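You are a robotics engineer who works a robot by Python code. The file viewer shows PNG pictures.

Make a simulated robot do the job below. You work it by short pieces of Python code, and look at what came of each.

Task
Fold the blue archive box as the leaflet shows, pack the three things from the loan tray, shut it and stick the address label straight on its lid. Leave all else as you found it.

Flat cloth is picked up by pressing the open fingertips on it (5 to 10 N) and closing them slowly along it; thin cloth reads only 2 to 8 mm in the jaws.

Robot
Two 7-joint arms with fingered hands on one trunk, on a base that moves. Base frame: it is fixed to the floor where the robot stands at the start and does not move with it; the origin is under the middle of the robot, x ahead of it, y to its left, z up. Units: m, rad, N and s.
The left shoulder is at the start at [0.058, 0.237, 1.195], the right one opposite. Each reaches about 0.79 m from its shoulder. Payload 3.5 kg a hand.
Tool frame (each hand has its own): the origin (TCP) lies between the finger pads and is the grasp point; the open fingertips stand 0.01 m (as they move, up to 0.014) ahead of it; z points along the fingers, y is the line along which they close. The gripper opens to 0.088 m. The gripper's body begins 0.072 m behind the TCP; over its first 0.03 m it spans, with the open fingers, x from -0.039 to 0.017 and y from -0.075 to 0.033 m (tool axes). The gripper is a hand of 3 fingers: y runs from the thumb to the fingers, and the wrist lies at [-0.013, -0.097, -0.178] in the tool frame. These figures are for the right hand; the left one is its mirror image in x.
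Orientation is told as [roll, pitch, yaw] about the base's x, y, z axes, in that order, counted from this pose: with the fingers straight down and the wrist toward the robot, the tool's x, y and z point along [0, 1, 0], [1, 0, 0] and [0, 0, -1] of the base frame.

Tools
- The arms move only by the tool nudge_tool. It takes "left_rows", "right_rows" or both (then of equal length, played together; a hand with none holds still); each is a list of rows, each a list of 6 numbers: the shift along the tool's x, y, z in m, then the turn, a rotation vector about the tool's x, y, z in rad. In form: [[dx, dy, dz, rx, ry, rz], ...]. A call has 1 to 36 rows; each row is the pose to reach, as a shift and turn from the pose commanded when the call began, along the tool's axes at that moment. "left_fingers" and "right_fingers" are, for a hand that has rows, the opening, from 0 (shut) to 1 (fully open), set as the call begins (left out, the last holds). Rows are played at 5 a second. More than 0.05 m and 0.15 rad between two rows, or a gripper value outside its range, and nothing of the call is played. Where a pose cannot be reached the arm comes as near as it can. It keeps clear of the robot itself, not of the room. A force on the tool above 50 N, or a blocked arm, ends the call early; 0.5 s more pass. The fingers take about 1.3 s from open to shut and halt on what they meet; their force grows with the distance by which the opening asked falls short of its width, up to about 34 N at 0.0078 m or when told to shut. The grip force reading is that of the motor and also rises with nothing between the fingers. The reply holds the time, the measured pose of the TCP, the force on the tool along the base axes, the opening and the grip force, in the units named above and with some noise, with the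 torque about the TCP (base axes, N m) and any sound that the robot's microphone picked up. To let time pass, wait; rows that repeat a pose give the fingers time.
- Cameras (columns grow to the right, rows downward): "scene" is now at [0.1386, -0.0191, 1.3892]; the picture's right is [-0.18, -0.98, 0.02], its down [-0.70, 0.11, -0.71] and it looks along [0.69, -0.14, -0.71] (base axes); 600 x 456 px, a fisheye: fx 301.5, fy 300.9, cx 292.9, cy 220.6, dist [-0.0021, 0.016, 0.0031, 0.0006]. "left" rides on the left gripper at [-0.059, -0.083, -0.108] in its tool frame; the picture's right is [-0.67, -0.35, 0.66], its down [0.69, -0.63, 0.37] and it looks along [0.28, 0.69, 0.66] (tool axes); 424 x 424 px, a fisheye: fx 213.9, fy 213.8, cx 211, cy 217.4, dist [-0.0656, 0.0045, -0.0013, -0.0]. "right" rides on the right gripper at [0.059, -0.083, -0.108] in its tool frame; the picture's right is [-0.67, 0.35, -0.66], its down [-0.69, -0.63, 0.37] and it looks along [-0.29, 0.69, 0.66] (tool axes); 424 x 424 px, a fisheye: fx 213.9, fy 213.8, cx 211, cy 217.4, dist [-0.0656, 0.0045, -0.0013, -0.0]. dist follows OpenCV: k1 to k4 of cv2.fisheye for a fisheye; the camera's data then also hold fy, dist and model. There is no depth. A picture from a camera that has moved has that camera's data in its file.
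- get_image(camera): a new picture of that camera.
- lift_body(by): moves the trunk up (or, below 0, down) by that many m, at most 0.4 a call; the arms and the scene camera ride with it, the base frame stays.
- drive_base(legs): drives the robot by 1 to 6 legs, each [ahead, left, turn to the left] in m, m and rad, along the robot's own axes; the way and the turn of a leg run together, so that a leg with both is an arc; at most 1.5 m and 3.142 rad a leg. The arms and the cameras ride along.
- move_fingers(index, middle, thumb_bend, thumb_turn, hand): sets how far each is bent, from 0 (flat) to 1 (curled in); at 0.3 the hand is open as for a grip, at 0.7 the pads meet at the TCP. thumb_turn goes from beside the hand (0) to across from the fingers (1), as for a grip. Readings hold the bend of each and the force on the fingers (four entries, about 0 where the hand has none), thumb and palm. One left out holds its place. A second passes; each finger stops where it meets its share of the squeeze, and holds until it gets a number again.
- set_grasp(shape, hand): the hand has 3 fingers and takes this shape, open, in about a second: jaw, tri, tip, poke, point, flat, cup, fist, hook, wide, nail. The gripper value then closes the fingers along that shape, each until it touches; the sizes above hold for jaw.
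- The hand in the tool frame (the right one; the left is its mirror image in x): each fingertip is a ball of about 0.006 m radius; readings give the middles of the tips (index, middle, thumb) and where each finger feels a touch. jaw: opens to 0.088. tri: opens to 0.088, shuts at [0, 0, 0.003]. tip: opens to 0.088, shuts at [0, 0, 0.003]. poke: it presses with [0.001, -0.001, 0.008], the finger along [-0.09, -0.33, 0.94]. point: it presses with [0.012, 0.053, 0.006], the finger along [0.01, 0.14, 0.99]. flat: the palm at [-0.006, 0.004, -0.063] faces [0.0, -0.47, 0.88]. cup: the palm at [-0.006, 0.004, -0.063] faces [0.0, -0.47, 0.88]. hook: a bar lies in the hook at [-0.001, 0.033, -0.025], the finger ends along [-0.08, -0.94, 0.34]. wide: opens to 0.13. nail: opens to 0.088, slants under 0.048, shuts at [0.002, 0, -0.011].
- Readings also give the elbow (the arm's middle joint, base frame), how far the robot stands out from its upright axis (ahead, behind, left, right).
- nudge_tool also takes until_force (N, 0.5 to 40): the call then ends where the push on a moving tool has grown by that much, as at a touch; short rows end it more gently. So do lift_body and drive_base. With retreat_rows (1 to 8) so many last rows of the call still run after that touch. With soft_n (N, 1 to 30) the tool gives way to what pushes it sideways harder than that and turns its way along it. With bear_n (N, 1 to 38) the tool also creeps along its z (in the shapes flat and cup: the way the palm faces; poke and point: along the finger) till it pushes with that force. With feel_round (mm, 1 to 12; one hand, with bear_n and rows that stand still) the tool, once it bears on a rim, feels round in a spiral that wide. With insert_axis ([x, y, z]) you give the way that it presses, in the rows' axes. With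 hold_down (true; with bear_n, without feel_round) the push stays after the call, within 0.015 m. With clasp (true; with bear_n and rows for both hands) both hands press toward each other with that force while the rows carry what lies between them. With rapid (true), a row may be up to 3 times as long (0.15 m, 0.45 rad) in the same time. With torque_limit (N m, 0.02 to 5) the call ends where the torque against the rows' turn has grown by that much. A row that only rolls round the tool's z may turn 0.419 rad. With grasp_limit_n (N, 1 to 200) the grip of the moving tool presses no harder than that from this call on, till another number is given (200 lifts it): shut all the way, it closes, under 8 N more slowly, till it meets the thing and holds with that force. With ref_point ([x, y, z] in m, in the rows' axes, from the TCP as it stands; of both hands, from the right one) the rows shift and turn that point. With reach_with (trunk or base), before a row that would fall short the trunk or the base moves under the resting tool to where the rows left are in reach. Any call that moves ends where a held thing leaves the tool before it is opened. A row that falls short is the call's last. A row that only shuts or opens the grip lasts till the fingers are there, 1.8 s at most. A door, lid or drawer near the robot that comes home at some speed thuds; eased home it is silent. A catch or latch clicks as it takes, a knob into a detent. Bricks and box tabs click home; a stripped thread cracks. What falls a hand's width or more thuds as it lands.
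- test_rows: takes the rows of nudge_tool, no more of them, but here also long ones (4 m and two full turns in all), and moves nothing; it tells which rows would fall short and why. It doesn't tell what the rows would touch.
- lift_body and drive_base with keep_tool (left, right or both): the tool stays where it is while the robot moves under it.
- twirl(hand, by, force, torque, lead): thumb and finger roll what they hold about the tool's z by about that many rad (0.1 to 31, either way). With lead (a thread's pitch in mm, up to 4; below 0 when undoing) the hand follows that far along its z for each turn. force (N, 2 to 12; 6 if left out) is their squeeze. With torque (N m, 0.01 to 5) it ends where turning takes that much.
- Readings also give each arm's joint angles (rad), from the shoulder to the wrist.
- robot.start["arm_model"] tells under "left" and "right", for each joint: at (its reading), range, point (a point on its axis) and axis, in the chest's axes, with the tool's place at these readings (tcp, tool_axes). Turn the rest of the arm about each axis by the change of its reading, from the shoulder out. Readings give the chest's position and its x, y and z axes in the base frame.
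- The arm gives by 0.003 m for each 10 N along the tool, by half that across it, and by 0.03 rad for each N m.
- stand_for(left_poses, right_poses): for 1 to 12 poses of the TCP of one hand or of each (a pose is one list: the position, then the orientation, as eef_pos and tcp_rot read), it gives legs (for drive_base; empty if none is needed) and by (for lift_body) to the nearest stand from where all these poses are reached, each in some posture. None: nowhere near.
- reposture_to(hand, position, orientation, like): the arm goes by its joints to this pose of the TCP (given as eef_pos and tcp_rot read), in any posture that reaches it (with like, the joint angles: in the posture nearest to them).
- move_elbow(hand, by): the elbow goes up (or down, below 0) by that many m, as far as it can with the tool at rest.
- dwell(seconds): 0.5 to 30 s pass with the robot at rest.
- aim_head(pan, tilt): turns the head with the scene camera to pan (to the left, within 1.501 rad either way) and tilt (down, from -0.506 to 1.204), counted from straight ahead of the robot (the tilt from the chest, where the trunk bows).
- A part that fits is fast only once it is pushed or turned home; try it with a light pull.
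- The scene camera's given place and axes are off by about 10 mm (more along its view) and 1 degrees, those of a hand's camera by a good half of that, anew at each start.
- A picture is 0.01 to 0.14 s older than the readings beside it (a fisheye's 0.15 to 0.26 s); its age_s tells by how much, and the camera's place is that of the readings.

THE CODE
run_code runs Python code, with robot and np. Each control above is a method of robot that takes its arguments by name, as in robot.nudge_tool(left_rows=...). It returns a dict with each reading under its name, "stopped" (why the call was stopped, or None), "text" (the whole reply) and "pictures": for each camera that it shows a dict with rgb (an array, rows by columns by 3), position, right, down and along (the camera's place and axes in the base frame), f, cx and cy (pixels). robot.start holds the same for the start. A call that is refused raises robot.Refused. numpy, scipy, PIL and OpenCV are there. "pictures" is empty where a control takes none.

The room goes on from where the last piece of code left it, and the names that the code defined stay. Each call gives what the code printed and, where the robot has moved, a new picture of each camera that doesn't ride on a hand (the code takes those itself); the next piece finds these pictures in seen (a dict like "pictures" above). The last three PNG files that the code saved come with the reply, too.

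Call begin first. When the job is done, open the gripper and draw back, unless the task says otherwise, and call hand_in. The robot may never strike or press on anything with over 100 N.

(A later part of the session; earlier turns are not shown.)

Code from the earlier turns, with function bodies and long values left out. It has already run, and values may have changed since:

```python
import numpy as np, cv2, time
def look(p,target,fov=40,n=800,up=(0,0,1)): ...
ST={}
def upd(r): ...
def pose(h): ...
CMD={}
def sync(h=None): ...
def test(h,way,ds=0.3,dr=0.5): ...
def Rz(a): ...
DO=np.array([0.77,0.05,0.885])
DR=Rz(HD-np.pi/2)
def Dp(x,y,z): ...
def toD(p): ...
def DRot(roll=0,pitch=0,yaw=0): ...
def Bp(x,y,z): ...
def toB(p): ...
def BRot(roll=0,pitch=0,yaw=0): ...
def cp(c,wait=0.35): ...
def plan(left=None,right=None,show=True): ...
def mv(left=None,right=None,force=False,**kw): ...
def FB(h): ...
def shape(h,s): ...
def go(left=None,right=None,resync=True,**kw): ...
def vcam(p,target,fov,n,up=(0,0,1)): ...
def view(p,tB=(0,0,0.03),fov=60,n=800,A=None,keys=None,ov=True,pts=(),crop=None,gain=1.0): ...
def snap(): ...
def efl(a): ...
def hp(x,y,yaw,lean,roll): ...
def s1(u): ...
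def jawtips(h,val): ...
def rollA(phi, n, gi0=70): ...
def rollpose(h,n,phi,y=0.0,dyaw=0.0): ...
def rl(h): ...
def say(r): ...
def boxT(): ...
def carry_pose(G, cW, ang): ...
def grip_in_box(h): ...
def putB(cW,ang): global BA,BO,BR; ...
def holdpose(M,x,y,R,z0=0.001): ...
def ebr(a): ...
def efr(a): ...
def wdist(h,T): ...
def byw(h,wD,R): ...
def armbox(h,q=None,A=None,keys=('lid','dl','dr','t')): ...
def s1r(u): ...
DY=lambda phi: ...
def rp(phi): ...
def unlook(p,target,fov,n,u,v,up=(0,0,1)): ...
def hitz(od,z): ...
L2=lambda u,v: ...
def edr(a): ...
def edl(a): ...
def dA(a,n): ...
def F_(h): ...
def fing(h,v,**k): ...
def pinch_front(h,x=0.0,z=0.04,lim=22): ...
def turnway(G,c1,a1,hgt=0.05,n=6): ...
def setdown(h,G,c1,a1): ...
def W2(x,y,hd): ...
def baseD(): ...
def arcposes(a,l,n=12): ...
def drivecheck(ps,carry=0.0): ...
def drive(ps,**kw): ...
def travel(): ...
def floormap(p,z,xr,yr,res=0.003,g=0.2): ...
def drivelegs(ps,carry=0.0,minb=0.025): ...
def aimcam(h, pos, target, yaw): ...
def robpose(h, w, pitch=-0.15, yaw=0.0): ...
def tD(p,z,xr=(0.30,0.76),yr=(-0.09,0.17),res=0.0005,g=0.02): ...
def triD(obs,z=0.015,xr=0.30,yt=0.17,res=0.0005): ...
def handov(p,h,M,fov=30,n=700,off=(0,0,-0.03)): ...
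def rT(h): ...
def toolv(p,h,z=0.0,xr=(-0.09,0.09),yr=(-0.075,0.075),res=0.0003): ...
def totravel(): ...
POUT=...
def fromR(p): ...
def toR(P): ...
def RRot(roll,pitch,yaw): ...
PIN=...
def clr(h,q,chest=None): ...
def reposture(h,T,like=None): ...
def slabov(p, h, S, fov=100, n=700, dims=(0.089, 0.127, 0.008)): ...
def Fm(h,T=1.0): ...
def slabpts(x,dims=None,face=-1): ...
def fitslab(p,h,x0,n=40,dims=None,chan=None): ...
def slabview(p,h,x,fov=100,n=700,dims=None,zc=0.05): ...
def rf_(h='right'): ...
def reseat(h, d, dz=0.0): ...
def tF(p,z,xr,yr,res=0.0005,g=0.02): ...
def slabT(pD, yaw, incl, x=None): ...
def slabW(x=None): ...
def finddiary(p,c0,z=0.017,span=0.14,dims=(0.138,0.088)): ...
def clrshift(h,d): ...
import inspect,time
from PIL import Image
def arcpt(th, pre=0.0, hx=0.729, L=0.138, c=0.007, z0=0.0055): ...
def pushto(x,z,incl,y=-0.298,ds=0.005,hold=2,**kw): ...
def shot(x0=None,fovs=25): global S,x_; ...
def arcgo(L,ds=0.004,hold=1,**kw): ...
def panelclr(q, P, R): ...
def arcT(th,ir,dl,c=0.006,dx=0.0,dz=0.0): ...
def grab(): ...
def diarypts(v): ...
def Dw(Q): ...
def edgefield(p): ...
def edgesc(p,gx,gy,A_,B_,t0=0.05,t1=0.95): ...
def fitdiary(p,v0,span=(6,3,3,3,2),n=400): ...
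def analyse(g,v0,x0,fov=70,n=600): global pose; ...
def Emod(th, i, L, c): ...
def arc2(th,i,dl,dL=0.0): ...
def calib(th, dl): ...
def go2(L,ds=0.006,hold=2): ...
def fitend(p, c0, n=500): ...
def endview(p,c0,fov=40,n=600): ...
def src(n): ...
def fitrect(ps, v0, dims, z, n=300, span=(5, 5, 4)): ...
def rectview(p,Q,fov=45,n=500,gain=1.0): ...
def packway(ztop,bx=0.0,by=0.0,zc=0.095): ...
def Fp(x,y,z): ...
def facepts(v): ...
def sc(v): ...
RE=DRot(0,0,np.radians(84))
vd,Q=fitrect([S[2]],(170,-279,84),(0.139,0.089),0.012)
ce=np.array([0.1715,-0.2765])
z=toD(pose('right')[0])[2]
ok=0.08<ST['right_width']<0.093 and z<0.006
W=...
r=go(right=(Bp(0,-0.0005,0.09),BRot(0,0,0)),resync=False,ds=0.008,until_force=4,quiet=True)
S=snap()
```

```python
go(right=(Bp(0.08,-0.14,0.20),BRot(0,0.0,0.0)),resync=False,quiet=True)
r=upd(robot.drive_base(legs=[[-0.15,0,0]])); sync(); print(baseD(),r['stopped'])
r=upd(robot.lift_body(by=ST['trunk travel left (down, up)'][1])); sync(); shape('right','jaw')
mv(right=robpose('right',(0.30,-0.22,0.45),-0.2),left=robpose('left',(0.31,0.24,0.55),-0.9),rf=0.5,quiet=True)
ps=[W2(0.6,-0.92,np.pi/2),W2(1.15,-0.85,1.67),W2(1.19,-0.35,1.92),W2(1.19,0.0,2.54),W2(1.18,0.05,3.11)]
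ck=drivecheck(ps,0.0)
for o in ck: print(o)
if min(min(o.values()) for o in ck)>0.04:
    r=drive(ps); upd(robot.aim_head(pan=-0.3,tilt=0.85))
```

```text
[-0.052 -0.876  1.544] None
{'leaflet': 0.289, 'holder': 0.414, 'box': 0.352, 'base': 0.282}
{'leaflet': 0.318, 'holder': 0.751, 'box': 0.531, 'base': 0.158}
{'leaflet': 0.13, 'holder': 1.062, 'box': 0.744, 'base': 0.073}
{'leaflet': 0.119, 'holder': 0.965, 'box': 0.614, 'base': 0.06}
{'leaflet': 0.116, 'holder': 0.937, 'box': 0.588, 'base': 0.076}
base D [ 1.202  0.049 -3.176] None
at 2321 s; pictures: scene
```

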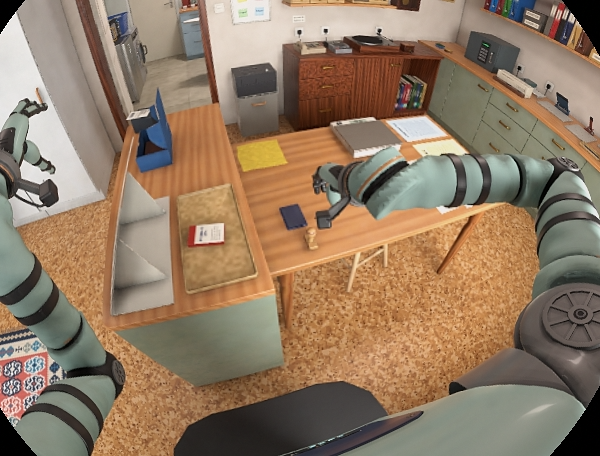

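```python
ps=[W2(1.11,-0.01,np.pi-0.03)]; print(drivecheck(ps)); r=drive(ps)
r=upd(robot.lift_body(by=-0.13)); sync(); print(toD(pose('right')[0]).round(3),toD(pose('left')[0]).round(3),clr('left',ST['left_joint angles']))
upd(robot.aim_head(pan=-0.35,tilt=0.85)); time.sleep(0.3); s=cp('scene',0)
a=np.asarray(tD(s,0.02,(0.35,0.8),(-0.15,0.25),0.00075,0.05)); b=np.asarray(tD(s,-0.131,(0.3,0.8),(0.2,0.7),0.5/533,0.05))
h_=min(a.shape[0],b.shape[0]); Image.fromarray(np.hstack([a[:h_],b[:h_]])).save('a.png')
```

```text
[{'leaflet': 0.13, 'holder': 0.902, 'box': 0.576, 'base': 0.052}]
base D [ 1.109 -0.011 -3.17 ] None
[0.687 0.206 0.168] [ 0.593 -0.225  0.385] {'leaflet': np.float64(0.0723834886918363), 'holder': np.float64(0.9061180901404922), 'table': np.float64(0.1399390623443008)}
at 2328 s; pictures: scene, a.png
```

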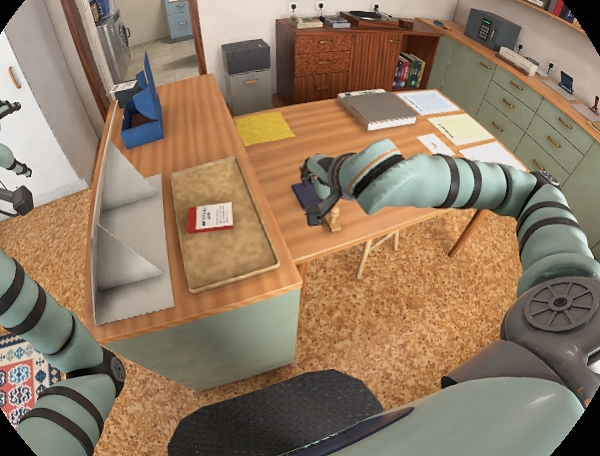

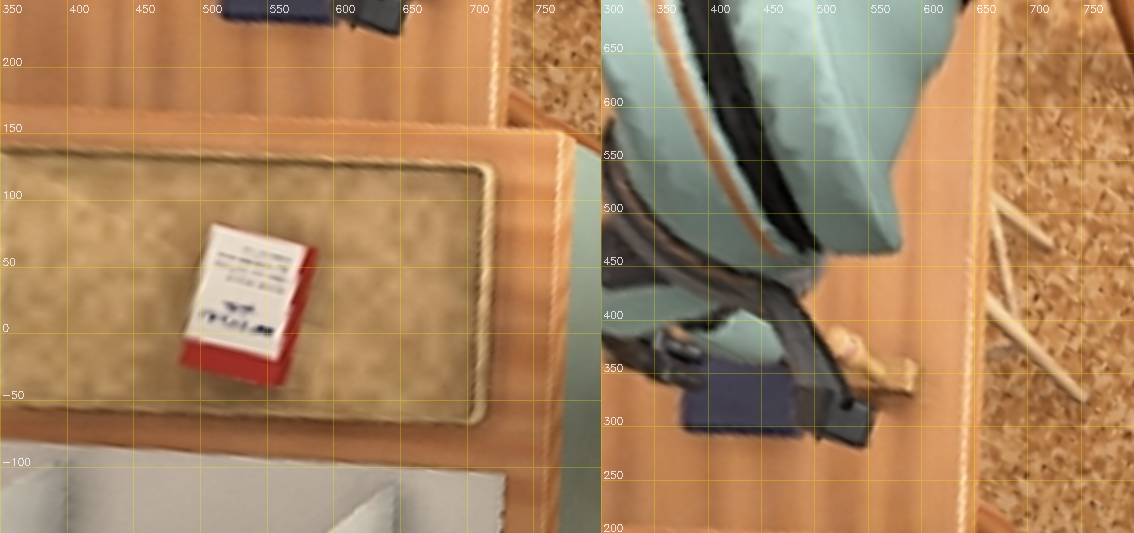

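```python
yc=np.radians(75.7); RC=DRot(0,0,yc); cc=np.array([0.533,0.023])
W=[(Dp(0.60,0.10,0.14),DRot(0,0,yc+0.1)),(Dp(cc[0],cc[1],0.06),RC)]
mv(right=W,rf=1.0,quiet=True,hold=1); S=snap()
for p in (S[2],S[0]): vc,Q=fitrect([p],(533,23,75.7),(0.109,0.070),0.021); print(vc.round(1))
vc,Q=fitrect([S[2]],(533,23,75.7),(0.109,0.070),0.021)
Image.fromarray(np.hstack([rectview(S[2],Q,60,500),rectview(S[0],Q,20,500)])).save('a.png')
for yf in (-0.035,np.pi-0.035):
    Wc=[(Dp(0.535,0.025,0.07),RC),(Dp(0.58,0.2,0.08),DRot(0,0,yc+(yf-yc)*0.3)),(Dp(0.61,0.40,0.04),DRot(0,0,yc+(yf-yc)*0.7)),(Dp(0.633,0.5,-0.05),DRot(0,0,yf)),(Dp(0.633,0.5,-0.118),DRot(0,0,yf))]
    plan(right=Wc); print(test('right',Wc,0.035,0.14).split('\n')[0][:200])
```

```text
[532.   22.5  75.5]
[533.1  20.9  76.6]
right {'ik': 0.0, 'leaflet': 0.1, 'holder': 0.718, 'table': 0.058} q [ 0.7   0.72 -0.84  0.8   0.91 -1.51  2.37] elbow [0.88 0.55 0.2 ]
arm-arm 0.199
every row is in reach
right {'ik': 0.069, 'leaflet': 0.1, 'holder': 0.718, 'table': 0.081} q [ 0.82  0.86 -1.23  0.37  2.8  -1.57 -1.77] elbow [0.87 0.57 0.23]
arm-arm 0.199
right hand would fall short: row 16, 17, 18, 19 (row 16: the arm is stretched; short by 0.017 m and 0.07 rad; the last pose is in reach with the trunk moved by -0.2 m; with reach_with the robot looks
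at 2337 s; pictures: scene, a.png
```

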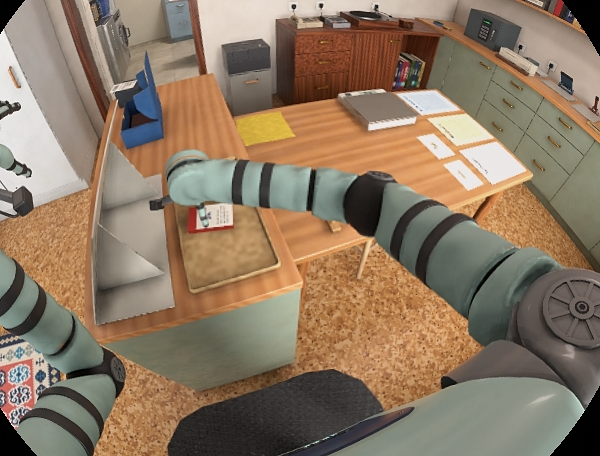

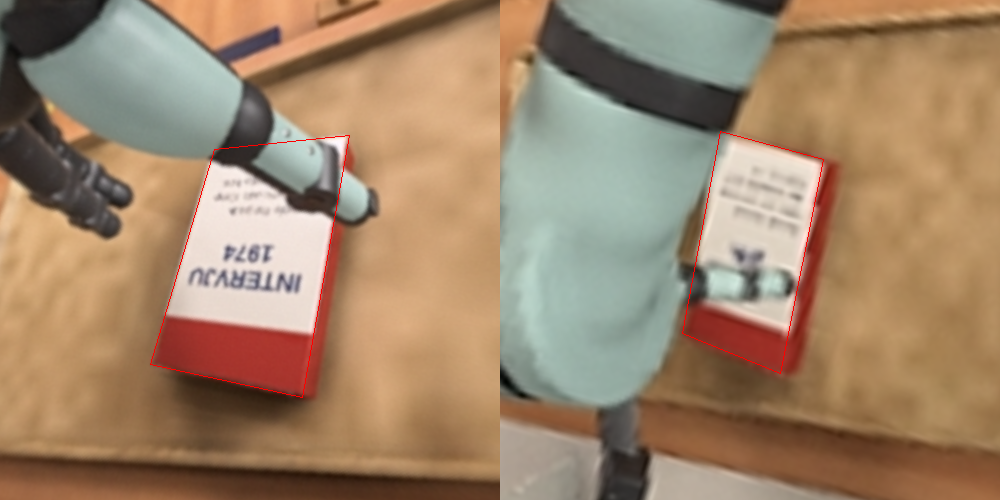

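```python
cc=np.array([0.5323,0.0225]); yf=-0.035; RF=DRot(0,0,yf)
go(right=(Dp(cc[0],cc[1],0.022),RC),resync=False,ds=0.008,quiet=True,until_force=3)
r=go(right=(Dp(cc[0],cc[1],0.0),RC),resync=False,ds=0.002,quiet=True,until_force=2.5); z=toD(pose('right')[0])[2]; print(r['stopped'] is not None,round(z,4))
go(right=(Dp(cc[0],cc[1],z+0.005),RC),resync=False,quiet=True)
fing('right',0.55,hold=5,grasp_limit_n=16,quiet=True); rf_(); print(ST['right_ft_force'],toD(pose('right')[0]).round(4))
if 0.06<ST['right_width']<0.075 and z<0.014:
    go(right=(Dp(cc[0],cc[1],z+0.025),RC),resync=False,ds=0.007,quiet=True); time.sleep(0.25); p0=cp('right',0)
    Wc=[(Dp(0.535,0.025,0.07),RC),(Dp(0.57,0.2,0.08),DRot(0,0,yc+(yf-yc)*0.3)),(Dp(0.60,0.40,0.04),DRot(0,0,yc+(yf-yc)*0.7)),(Dp(0.62,0.5,-0.05),RF),(Dp(0.628,0.5,-0.098),RF)]
    r=go(right=Wc,resync=False,ds=0.03,dr=0.14,quiet=True); print(r['stopped']); rf_()
    r=go(right=(Dp(0.628,0.5,-0.128),RF),resync=False,ds=0.003,until_force=3,quiet=True); print(r['stopped'],toD(pose('right')[0]).round(4))
    S=snap(); P,R=pose('right')
    Image.fromarray(np.hstack([np.asarray(tD(S[2],-0.131,(0.52,0.74),(0.39,0.61),0.0004,0.02)),np.asarray(tD(S[0],-0.131,(0.52,0.74),(0.39,0.61),0.0004,0.02))])).save('a.png')
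```

```text
True 0.0102
[[0.0049, 0.036, 0.0025], [-0.0092, 0.037, 0.0031], [-0.0004, -0.0401, 0.0019]] [0.42, 0.42, 0.41, 0.99] [11.5  4.9 16.5] 0.0635 15.9
[0.0, 0.6, -0.7] [0.5333 0.0221 0.0144]
None
[[0.0049, 0.036, 0.0025], [-0.0091, 0.0389, 0.0032], [-0.0009, -0.0397, 0.0014]] [0.42, 0.41, 0.41, 0.99] [11.1  4.6 15.8] 0.0642 15.9
stopped in row 10 (right hand): the force on the tool changed by as much as was asked; the commanded pose now lies on the row's line, as far along as the tool got [ 0.6306  0.4981 -0.1206]
at 2355 s; pictures: scene, a.png
```

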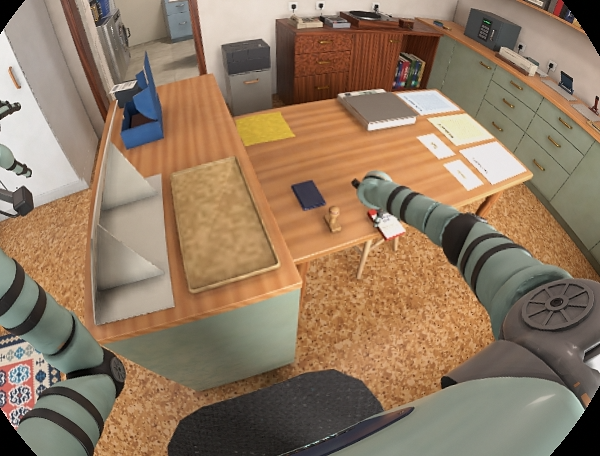

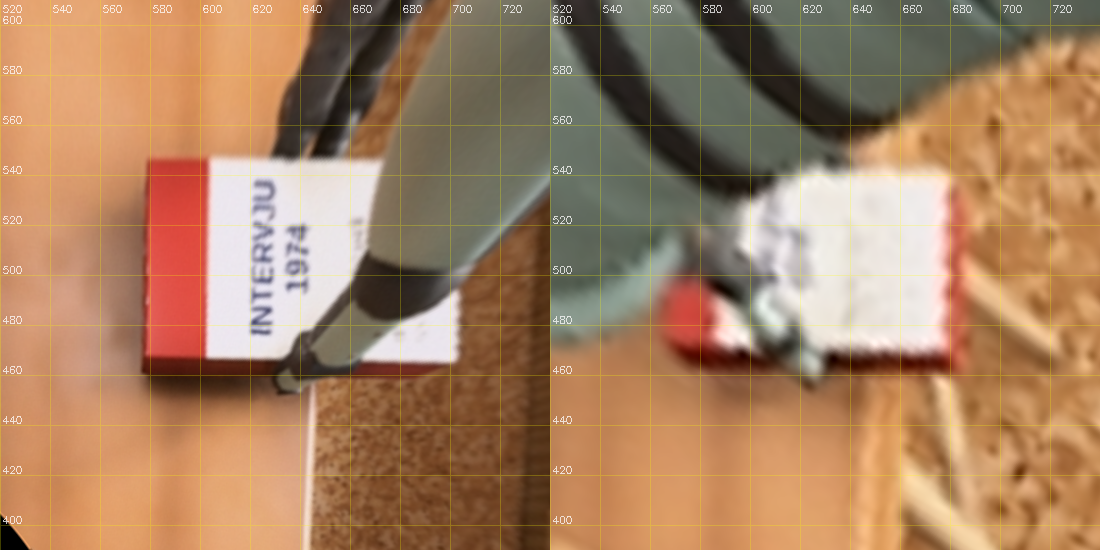

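```python
P,R=CMD['right']; go(right=(P+DR@np.array([-0.002,0,0.0005]),R),resync=False,quiet=True)
fing('right',0.85,hold=4,quiet=True); rf_()
P,R=CMD['right']
go(right=[(P+[0,0,0.05],R),(Dp(0.68,0.45,0.03),DRot(0,0,0.5)),(Dp(0.73,0.30,0.12),DRot(0,-0.2,1.3))],resync=False,ds=0.02,quiet=True); print(ST.get('heard'))
time.sleep(0.3); s=cp('scene',0); vc,Q=fitrect([s],(629,497,-2),(0.109,0.070),-0.11); print(vc.round(1)); Image.fromarray(rectview(s,Q,20,500)).save('a.png')
ps=[W2(1.22,0.03,np.pi-0.03),W2(1.23,0.33,np.pi-0.03)]; print(drivecheck(ps))
```

```text
[[0.0045, 0.0428, 0.0029], [-0.0086, 0.0433, 0.0036], [-0.0007, -0.0439, 0.0016]] [0.36, 0.36, 0.38, 0.98] [0.  0.1 0. ] 0.0726 0.1
None
[631.2 490.2   1.1]
[{'leaflet': 0.081, 'holder': 0.854, 'box': 0.535, 'base': 0.06}, {'leaflet': 0.107, 'holder': 0.946, 'box': 0.612, 'base': 0.159}]
at 2365 s; pictures: scene, a.png
```

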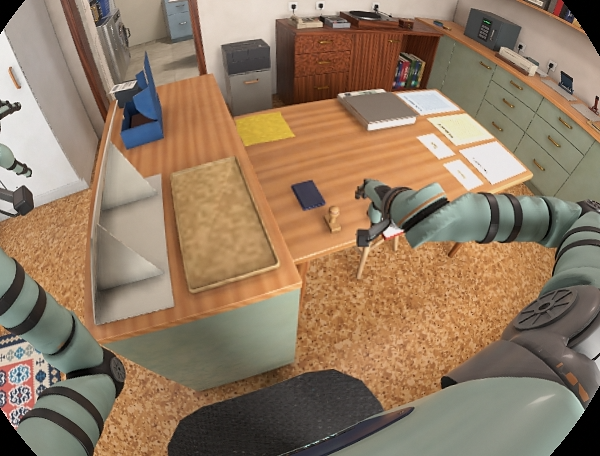

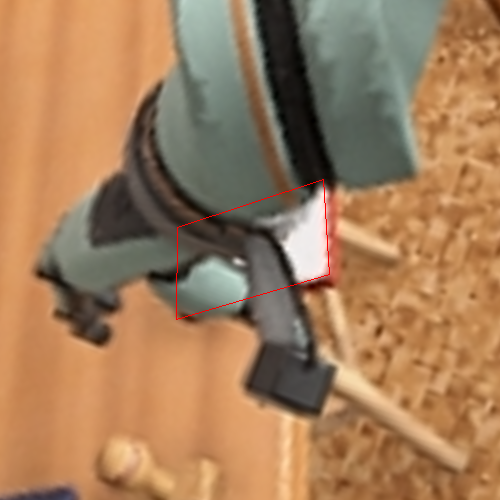

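```python
r=drive(ps); r=upd(robot.lift_body(by=-0.17)); sync(); upd(robot.aim_head(pan=-0.3,tilt=0.75))
print(ST['trunk travel left (down, up)'],toD(pose('right')[0]).round(3),toD(pose('left')[0]).round(3),clr('left',ST['left_joint angles']))
Rh=DRot(0,-np.pi/2,np.pi/2-0.035)
W=[(Dp(0.76,0.53,-0.03),DRot(0,-0.6,np.pi/2-0.035)),(Dp(0.73,0.505,-0.09),DRot(0,-1.15,np.pi/2-0.035)),(Dp(0.725,0.498,-0.121),Rh)]
plan(right=W); print(test('right',W+[(Dp(0.665,0.498,-0.121),Rh)],0.03,0.14).split('\n')[0][:300])
```

```text
base D [ 1.235  0.326 -3.161] None
[-0.155, 0.3] [ 0.848  0.631 -0.114] [0.7   0.106 0.186] {'leaflet': np.float64(0.22522288809291316), 'holder': np.float64(0.9681348400367088), 'table': np.float64(0.10674098568228609)}
right {'ik': 0.016, 'leaflet': 0.667, 'holder': 1.152, 'table': 0.113} q [ 0.09 -0.19  0.04  1.46 -0.45  1.06 -0.32] elbow [ 1.15  0.68 -0.11]
arm-arm 0.321
right hand would fall short: row 1, 2, 3, 4, 5 (row 1: joint 4 at its end (1 is at the shoulder); short by 0.009 m and 0.035 rad; another posture of the arm reaches the last pose; with reach_with the robot looks for a place from which the rows are in reach)
at 2374 s; pictures: scene
```

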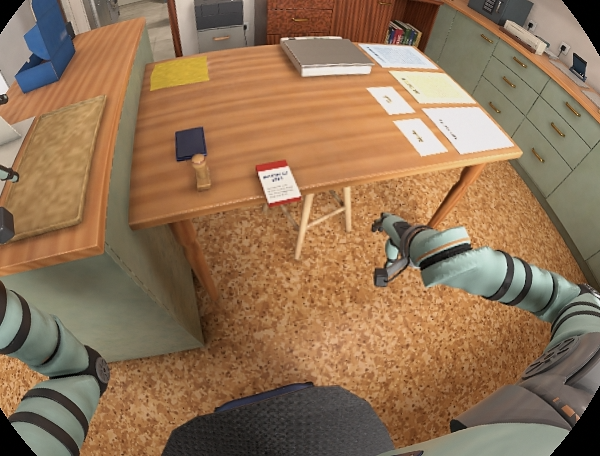

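```python
W=[(Dp(0.77,0.58,-0.125),DRot(0,-0.3,np.pi/2-0.1)),(Dp(0.745,0.53,-0.13),DRot(0,-0.9,np.pi/2-0.035)),(Dp(0.725,0.498,-0.121),Rh)]
plan(right=W); t_=test('right',W+[(Dp(0.665,0.498,-0.121),Rh)],0.03,0.14).split('\n')[0][:300]; print(t_)
if t_.startswith('every'):
    go(right=W,rf=0.52,ds=0.025,dr=0.12,quiet=True,hold=1); print(ST['right_joint angles'])
    S=snap(); vc,Q=fitrect([S[0]],(629,497,-2),(0.109,0.070),-0.11); print(vc.round(1))
    P,R=pose('right'); tg=Dp(0.67,0.498,-0.12); im=look(S[2],tg,70,600).copy(); pr=vcam(S[2],tg,70,600,(0,0,1))
    Qb=Q-[0,0,0.021]; cv2.polylines(im,[np.round(pr(Q)).astype(np.int32),np.round(pr(Qb)).astype(np.int32)],True,(0,255,0),1)
    Image.fromarray(np.hstack([rectview(S[0],Q,25,600),im])).save('a.png')
```

```text
right {'ik': 0.0, 'leaflet': 0.722, 'holder': 1.159, 'table': 0.108} q [ 0.34  0.47 -0.81  1.48 -1.65 -1.49  2.78] elbow [ 1.06  0.85 -0.09]
arm-arm 0.358
every row is in reach
[0.347, 0.494, -0.834, 1.499, -1.611, -1.51, 2.759]
[635.5 493.9  -1.9]
at 2381 s; pictures: scene, a.png
```

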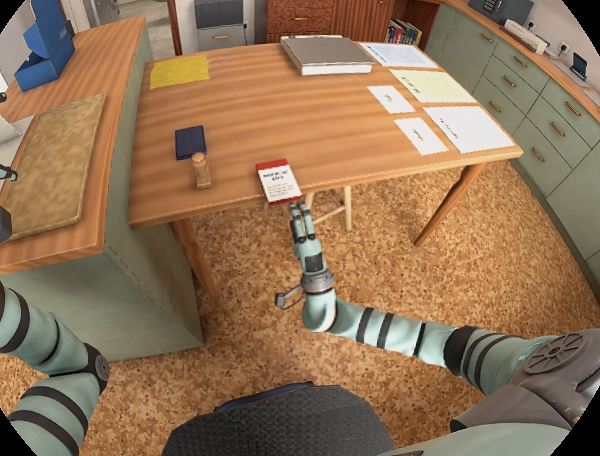

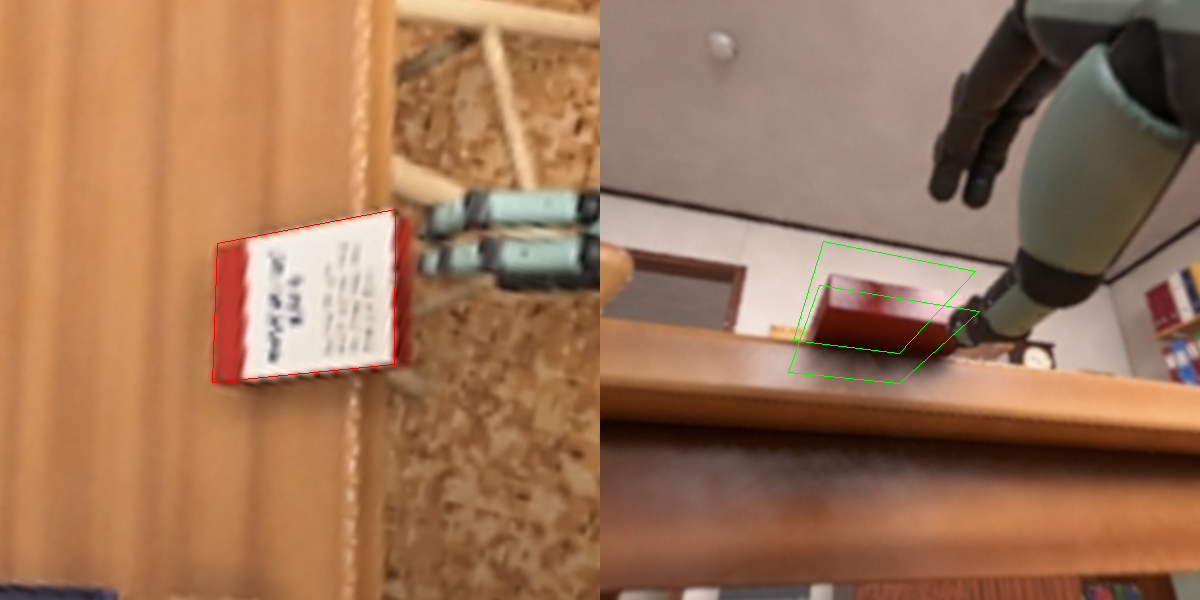

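```python
print(toD(pose('right')[0]).round(4))
go(right=(Dp(0.705,0.496,-0.127),Rh),resync=False,ds=0.01,quiet=True)
r=go(right=(Dp(0.668,0.496,-0.127),Rh),resync=False,ds=0.003,quiet=True,until_force=1.8,hold=1); print(r['stopped'],toD(pose('right')[0]).round(4)); rf_()
S=snap(); P,R=pose('right'); tg=Dp(0.67,0.498,-0.125); im=look(S[2],tg,70,600).copy(); pr=vcam(S[2],tg,70,600,(0,0,1))
Q=DO+(np.array([(-.0545,-.035,0),(.0545,-.035,0),(.0545,.035,0),(-.0545,.035,0)])@Rz(-0.035).T+[0.629,0.496,-0.115])@DR.T
Qb=Q-[0,0,0.021]; cv2.polylines(im,[np.round(pr(Q)).astype(np.int32),np.round(pr(Qb)).astype(np.int32)],True,(0,255,0),1)
Image.fromarray(np.hstack([rectview(S[0],Q,25,600),im])).save('a.png')
```

```text
[ 0.7261  0.4992 -0.1244]
None [ 0.6663  0.4976 -0.1298]
[[0.0056, 0.0295, 0.0033], [-0.0085, 0.0291, 0.0029], [0.0006, -0.0287, 0.0014]] [0.49, 0.49, 0.49, 1.0] [0.  0.1 0.1] 0.0456 0.1
at 2388 s; pictures: scene, a.png
```

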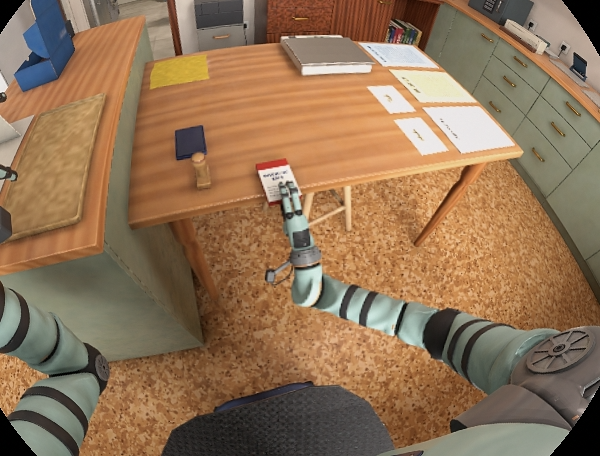

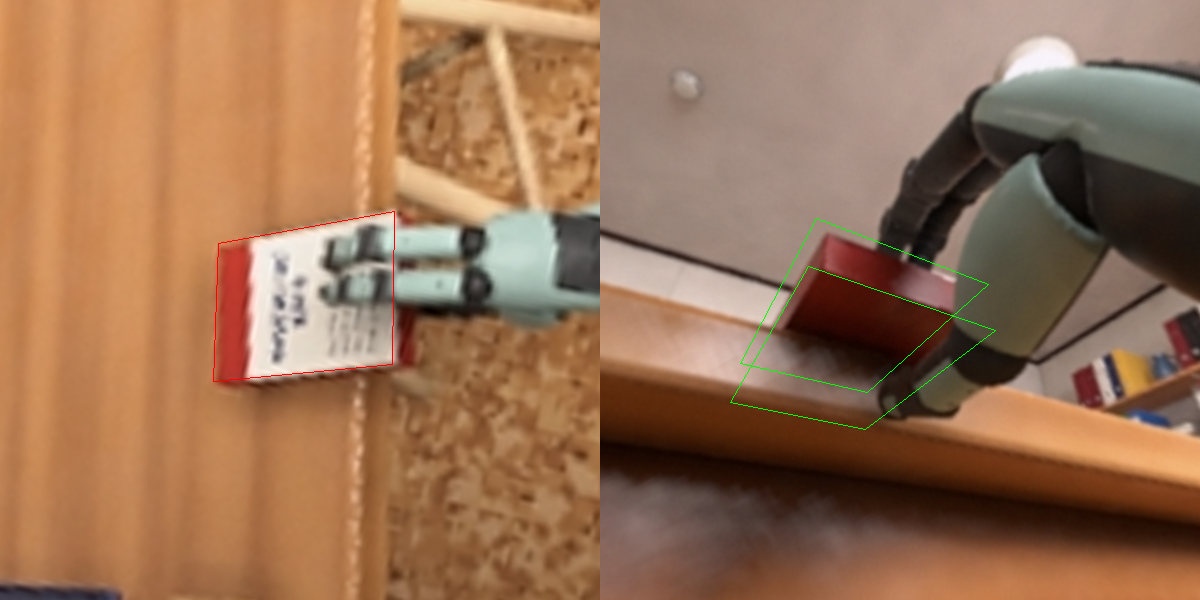

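```python
go(right=(Dp(0.668,0.4975,-0.1245),Rh),resync=False,ds=0.003,quiet=True)
fing('right',0.05,hold=6,grasp_limit_n=18,quiet=True); rf_(); print((np.array(ST['right_ft_force'])@DR).round(1),toD(pose('right')[0]).round(4))
if 0.011<ST['right_width']<0.024:
    yy=np.pi/2-0.035
    W=[(Dp(0.668,0.4975,-0.112),Rh),(Dp(0.655,0.498,-0.08),DRot(0,-1.25,yy)),(Dp(0.625,0.498,-0.045),DRot(0,-0.75,yy)),(Dp(0.60,0.498,-0.025),DRot(0,-0.3,yy)),(Dp(0.595,0.498,-0.025),DRot(0,0,yy))]
    t_=test('right',W,0.03,0.14).split('\n')[0][:300]; print(t_)
    if t_.startswith('every'):
        go(right=W[:1],resync=False,ds=0.004,quiet=True); go(right=W[1:],resync=False,ds=0.015,dr=0.1,quiet=True)
        r=go(right=(Dp(0.595,0.498,-0.06),DRot(0,0,yy)),resync=False,ds=0.003,until_force=2.5,quiet=True); print(r['stopped'],toD(pose('right')[0]).round(4)); rf_()
time.sleep(0.3); p=cp('right',0); CD=(0.070,0.109,0.018)
Image.fromarray(slabview(p,'right',np.array([0,20,0,0,0,-1]),fov=90,n=600,dims=CD)).save('a.png')
```

```text
[[0.0041, 0.0113, 0.0041], [-0.0094, 0.0125, 0.0043], [0.0, -0.0119, 0.0022]] [0.65, 0.65, 0.65, 1.0] [11.7  6.9 15.5] 0.0098 17.6
[-0.7  0.1  3.7] [ 0.667   0.4995 -0.1273]
at 2393 s; pictures: scene, a.png
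```

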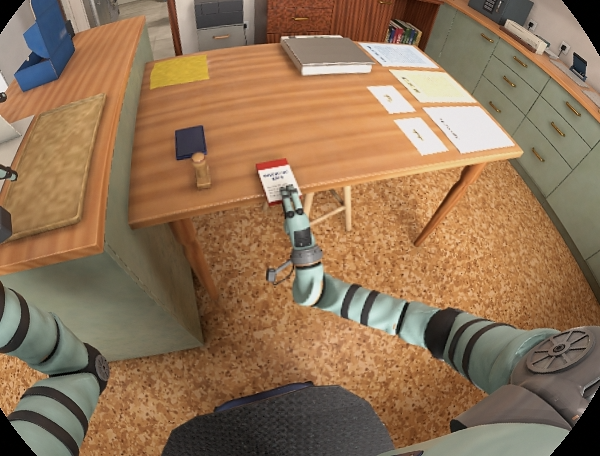

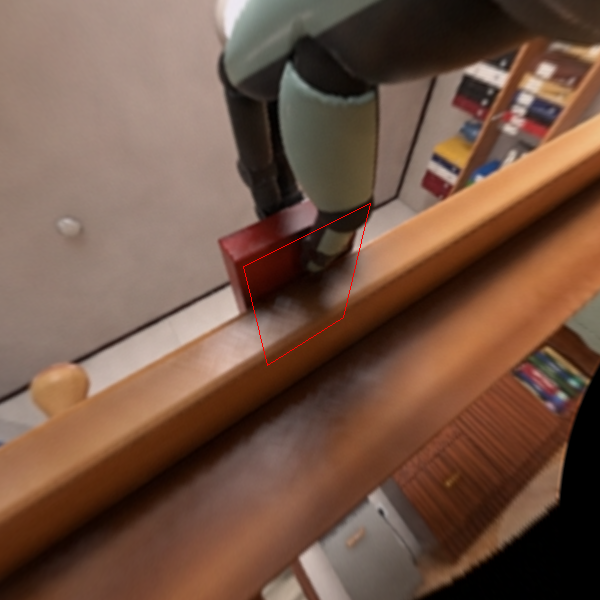

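```python
yy=np.pi/2-0.035
W=[(Dp(0.668,0.4975,-0.112),Rh),(Dp(0.655,0.498,-0.08),DRot(0,-1.25,yy)),(Dp(0.625,0.498,-0.045),DRot(0,-0.75,yy)),(Dp(0.60,0.498,-0.025),DRot(0,-0.3,yy)),(Dp(0.595,0.498,-0.025),DRot(0,0,yy))]
t_=test('right',W,0.03,0.14).split('\n')[0][:300]; print(t_)
if t_.startswith('every'):
    go(right=W[:1],resync=False,ds=0.004,quiet=True); go(right=W[1:],resync=False,ds=0.015,dr=0.1,quiet=True)
    r=go(right=(Dp(0.595,0.498,-0.06),DRot(0,0,yy)),resync=False,ds=0.003,until_force=2.5,quiet=True); print(r['stopped'],toD(pose('right')[0]).round(4)); rf_()
time.sleep(0.3); p=cp('right',0); CD=(0.070,0.109,0.016)
xc=fitslab(p,'right',np.array([4,20,0,0,0,0]),dims=CD); print(xc.round(1))
Image.fromarray(slabview(p,'right',xc,fov=90,n=600,dims=CD)).save('a.png')
```

```text
every row is in reach
stopped in row 7 (right hand): the force on the tool changed by as much as was asked; the commanded pose now lies on the row's line, as far along as the tool got [ 0.5932  0.4995 -0.0405]
[[0.0032, 0.0101, 0.0032], [-0.0087, 0.0108, 0.0043], [-0.0017, -0.0127, 0.0022]] [0.66, 0.65, 0.65, 1.0] [10.8  6.7 17.6] 0.0091 17.5
[-1.8 17.2  4.1  1.2 -2.2  1.4]
at 2402 s; pictures: scene, a.png
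```

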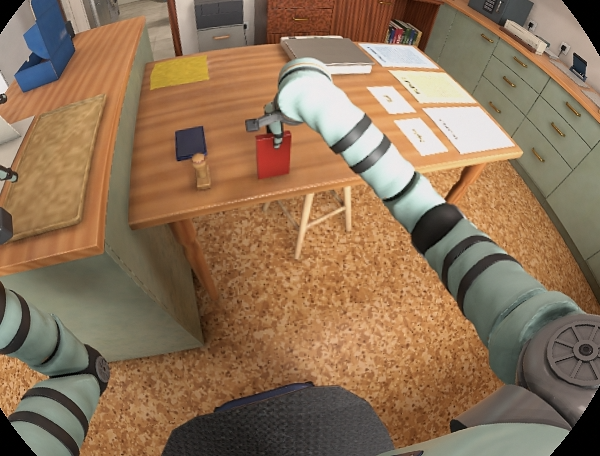

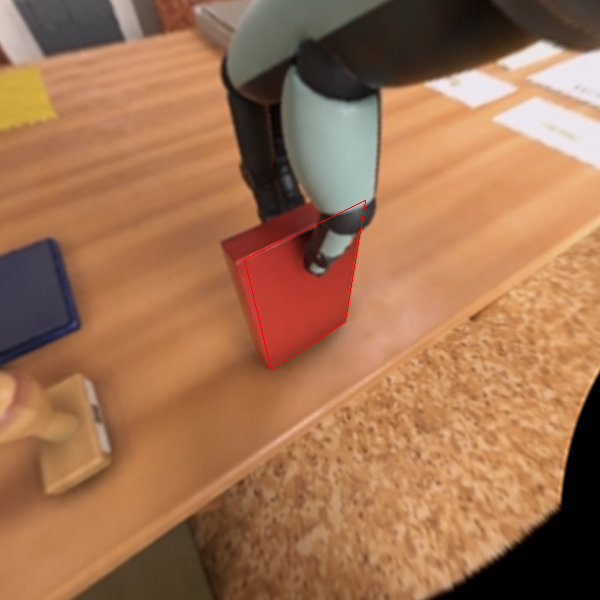

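```python
fing('right',0.24,hold=4,quiet=True); rf_()
P,R=CMD['right']; go(right=(P+[0,0,-0.007]+R[:,0]*-0.001,R),resync=False,ds=0.003,quiet=True,hold=1)
fing('right',0.05,hold=5,grasp_limit_n=18,quiet=True); rf_()
P,R=CMD['right']; go(right=(P+[0,0,0.02],R),resync=False,ds=0.005,quiet=True); time.sleep(0.3); pc0=cp('right',0)
r=upd(robot.lift_body(by=ST['trunk travel left (down, up)'][1])); sync(); print(r['stopped'],toD(pose('right')[0]).round(3))
P,R=pose('right'); pc1=cp('right',0); rf_()
def inhand(p,P=None,R=None):
    if P is None: P,R=pose('right')
    return look(p,P+R@np.array([0,0,0.03]),70,500,-R[:,2])
ic0=inhand(pc1); Image.fromarray(ic0).save('a.png')
print([ (toD(np.r_[p[:2],0.885])[:2].round(2).tolist(),round(p[2]-0.265,2)) for p in POUT])
```

```text
[[0.005, 0.0158, 0.0035], [-0.0095, 0.0175, 0.0034], [-0.0003, -0.0169, 0.003]] [0.6, 0.61, 0.61, 1.0] [0.1 0.  0. ] 0.0208 0.0
[[0.0076, 0.0099, 0.0036], [-0.0081, 0.0118, 0.0025], [-0.001, -0.0117, 0.0024]] [0.66, 0.65, 0.64, 1.0] [11.3  6.5 17.7] 0.0105 17.8
None [0.592 0.5   0.269]
[[0.0023, 0.0096, 0.0022], [-0.0088, 0.0105, 0.0034], [-0.0013, -0.012, 0.002]] [0.66, 0.66, 0.65, 1.0] [12.1  5.4 17.4] 0.01 17.6
[([1.19, -0.02], 3.11), ([1.2, -0.45], 2.94), ([1.12, -0.9], 2.17), ([0.6, -0.92], 1.57), ([-0.04, -0.85], 1.54), ([-0.04, -0.67], 1.54)]
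at 2414 s; pictures: scene, a.png
```

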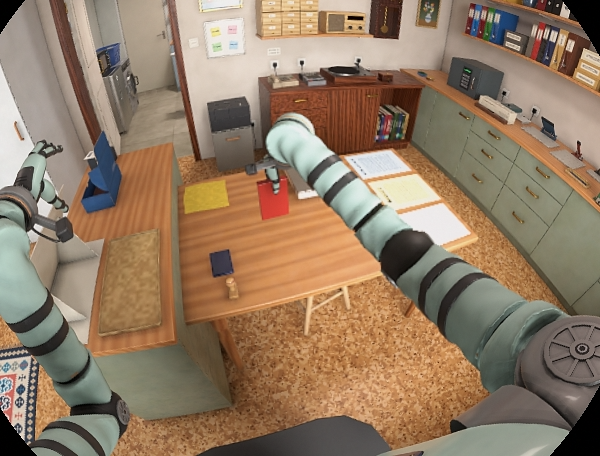

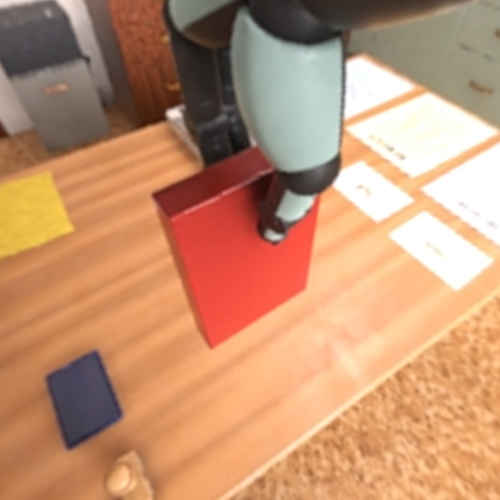

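```python
go(right=robpose('right',(0.27,-0.22,0.43),-0.05),left=robpose('left',(0.31,0.24,0.55),-0.9),ds=0.03,quiet=True)
ps=[W2(1.24,-0.02,3.11),W2(1.24,-0.5,2.94),W2(1.12,-0.92,2.17),W2(0.6,-0.93,np.pi/2),W2(-0.04,-0.90,np.pi/2-0.03),W2(-0.04,-0.79,np.pi/2-0.03)]
ck=drivecheck(ps,0.085); print(ck)
if min(min(o.values()) for o in ck)>0.035:
    r=drive(ps); rf_()
    Rv=DRot(0,0,-0.05)
    if not r['stopped']:
        go(right=[(Dp(0.175,-0.30,0.17),DRot(0,-0.05,-0.05)),(Dp(0.18,-0.265,0.11),Rv)],ds=0.03,quiet=True); upd(robot.aim_head(pan=-0.15,tilt=0.7))
time.sleep(0.3); Image.fromarray(np.hstack([ic0,inhand(cp('right',0))])).save('a.png')
```

```text
[{'leaflet': 0.154, 'holder': 0.928, 'box': 0.583, 'base': 0.152}, {'leaflet': 0.098, 'holder': 0.937, 'box': 0.614, 'base': 0.102}, {'leaflet': 0.134, 'holder': 0.95, 'box': 0.726, 'base': 0.063}, {'leaflet': 0.263, 'holder': 0.665, 'box': 0.432, 'base': 0.278}, {'leaflet': 0.251, 'holder': 0.368, 'box': 0.298, 'base': 0.299}, {'leaflet': 0.182, 'holder': 0.34, 'box': 0.209, 'base': 0.195}]
base D [-0.044 -0.795  1.553] None
[[0.0023, 0.0096, 0.0022], [-0.0095, 0.0111, 0.0028], [-0.0009, -0.0121, 0.0018]] [0.66, 0.66, 0.65, 1.0] [11.6  5.4 16.9] 0.0101 18.4
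at 2437 s; pictures: scene, a.png
```

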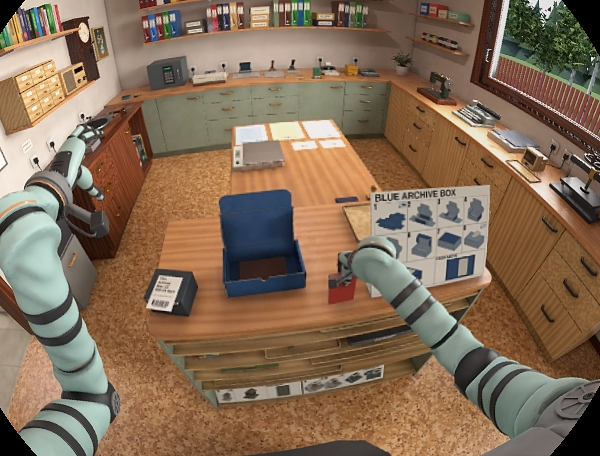

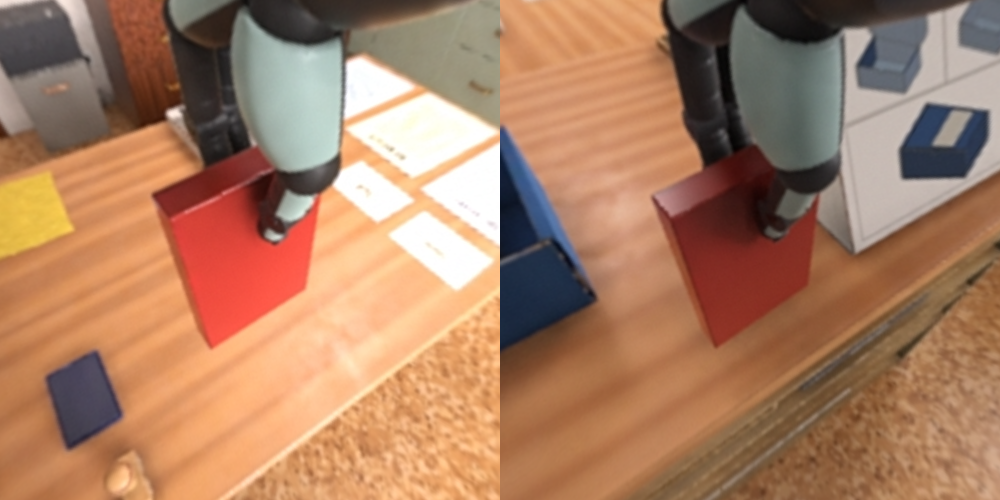

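```python
r=upd(robot.lift_body(by=-0.21,keep_tool='right')); sync(); print(r['stopped'],toD(pose('right')[0]).round(3),toD(pose('left')[0]).round(3))
yaw=-0.10; RH=DRot(0,-np.pi/2,yaw)
W=[(Dp(0.175,-0.285,0.105),DRot(0,-0.4,-0.08)),(Dp(0.17,-0.305,0.09),DRot(0,-0.85,-0.1)),(Dp(0.167,-0.318,0.06),DRot(0,-1.27,yaw)),(Dp(0.165,-0.318,0.028),RH)]
t_=test('right',W+[(Dp(0.165,-0.32,0.0),RH)],0.03,0.14).split('\n')[0][:200]; print(t_)
if t_.startswith('every'):
    go(right=W,ds=0.02,dr=0.1,quiet=True)
    r=go(right=(Dp(0.165,-0.3175,0.0),RH),resync=False,ds=0.003,quiet=True,until_force=3.5,hold=1); print(r['stopped'],toD(pose('right')[0]).round(4),ST['right_ft_force']); rf_()
time.sleep(0.3); p=cp('right',0); s=cp('scene',0); P,R=pose('right')
a=look(p,P,60,600,-R[:,2]); b=np.asarray(tD(s,0.013,(0.0,0.3),(-0.42,-0.12),0.0005,0.02))
Image.fromarray(np.hstack([a,b])).save('a.png')
```

```text
None [ 0.185 -0.268  0.113] [-0.257 -0.284  0.307]
every row is in reach
stopped in row 11 (right hand): the force on the tool changed by as much as was asked; the commanded pose now lies on the row's line, as far along as the tool got [ 0.1631 -0.3191  0.0028] [0.1, 0.0, 0.1]
[[0.0023, 0.0096, 0.0022], [-0.0095, 0.0111, 0.0028], [-0.001, -0.011, 0.0025]] [0.66, 0.66, 0.65, 1.0] [11.7  5.1 16.6] 0.0105 17.8
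at 2450 s; pictures: scene, a.png
```

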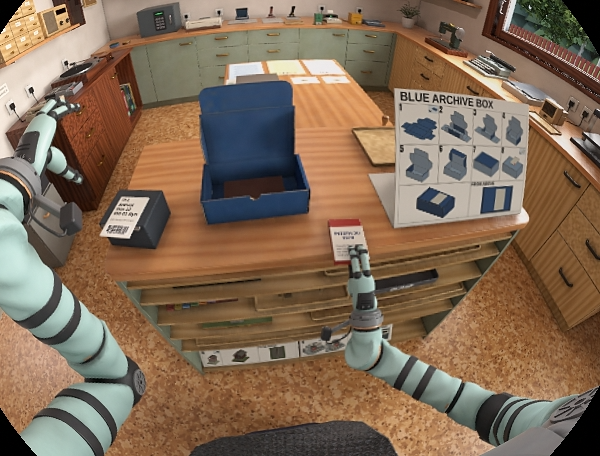

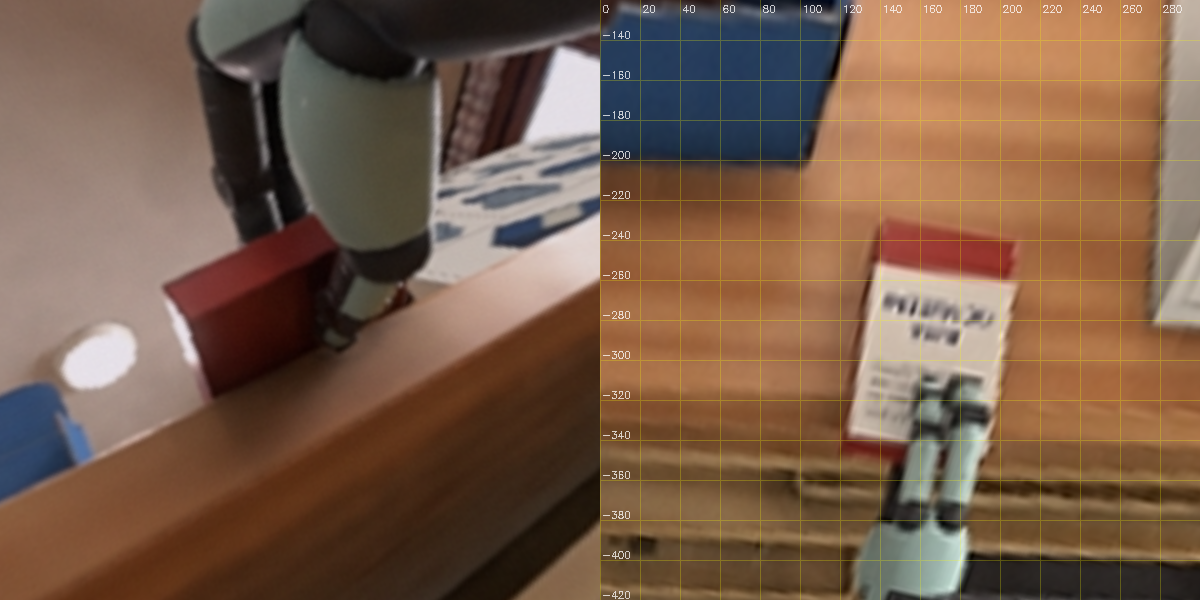

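```python
P,R=CMD['right']; go(right=(P+DR@np.array([0,0.0,0.001]),R),resync=False,quiet=True)
fing('right',0.22,hold=4,quiet=True); rf_(); fing('right',0.42,hold=3,quiet=True); rf_(); time.sleep(0.3); p=cp('right',0); P,R=pose('right'); a0=look(p,P,60,500,-R[:,2])
if ST['right_finger forces'][4]<0.25:
    P,R=CMD['right']; go(right=(P+DR@np.array([-0.004,-0.045,0.0]),R),resync=False,ds=0.01,quiet=True); print(ST.get('heard'))
    P,R=CMD['right']
    W=[(P+DR@np.array([0,-0.02,0.05]),R),(Dp(0.16,-0.35,0.11),DRot(0,-1.1,-0.1)),(Dp(0.155,-0.31,0.15),DRot(0,-0.6,-0.05)),(Dp(0.13,-0.22,0.17),DRot(0,-0.1,0.1))]
    mv(right=W,ds=0.03,dr=0.13,quiet=True)
    r=upd(robot.drive_base(legs=[[0.07,0,0]],keep_tool='right')); sync(); print(r['stopped'],baseD())
    r=upd(robot.lift_body(by=0.05,keep_tool='right')); sync()
    ce=np.array([0.167,-0.285]); RE=DRot(0,0,np.radians(80))
    mv(right=[(Dp(0.14,-0.25,0.15),DRot(0,0.0,0.6)),(Dp(ce[0],ce[1],0.10),DRot(0,0,1.1)),(Dp(ce[0],ce[1],0.055),RE)],rf=1.0,quiet=True,hold=1)
S=snap()
for p in (S[0],S[2]): vc,Q=fitrect([p],(167,-286,80),(0.109,0.070),0.013); print(vc.round(1))
Image.fromarray(np.hstack([a0,rectview(S[0],Q,25,500),rectview(S[2],Q,60,500)])).save('a.png')
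```

```text
[[0.0052, 0.0164, 0.0042], [-0.0093, 0.0153, 0.0025], [0.0, -0.0159, 0.0013]] [0.61, 0.62, 0.6, 1.0] [0.1 0.  0. ] 0.0199 0.0
[[0.0049, 0.0246, 0.0031], [-0.0082, 0.0242, 0.0026], [0.0006, -0.0253, 0.0022]] [0.54, 0.54, 0.53, 1.0] [0.  0.1 0. ] 0.0364 0.1
None
None [-0.043 -0.724  1.551]
[ 167.7 -289.6   79.6]
[ 166.6 -286.2   80.9]
at 2469 s; pictures: scene, a.png
```

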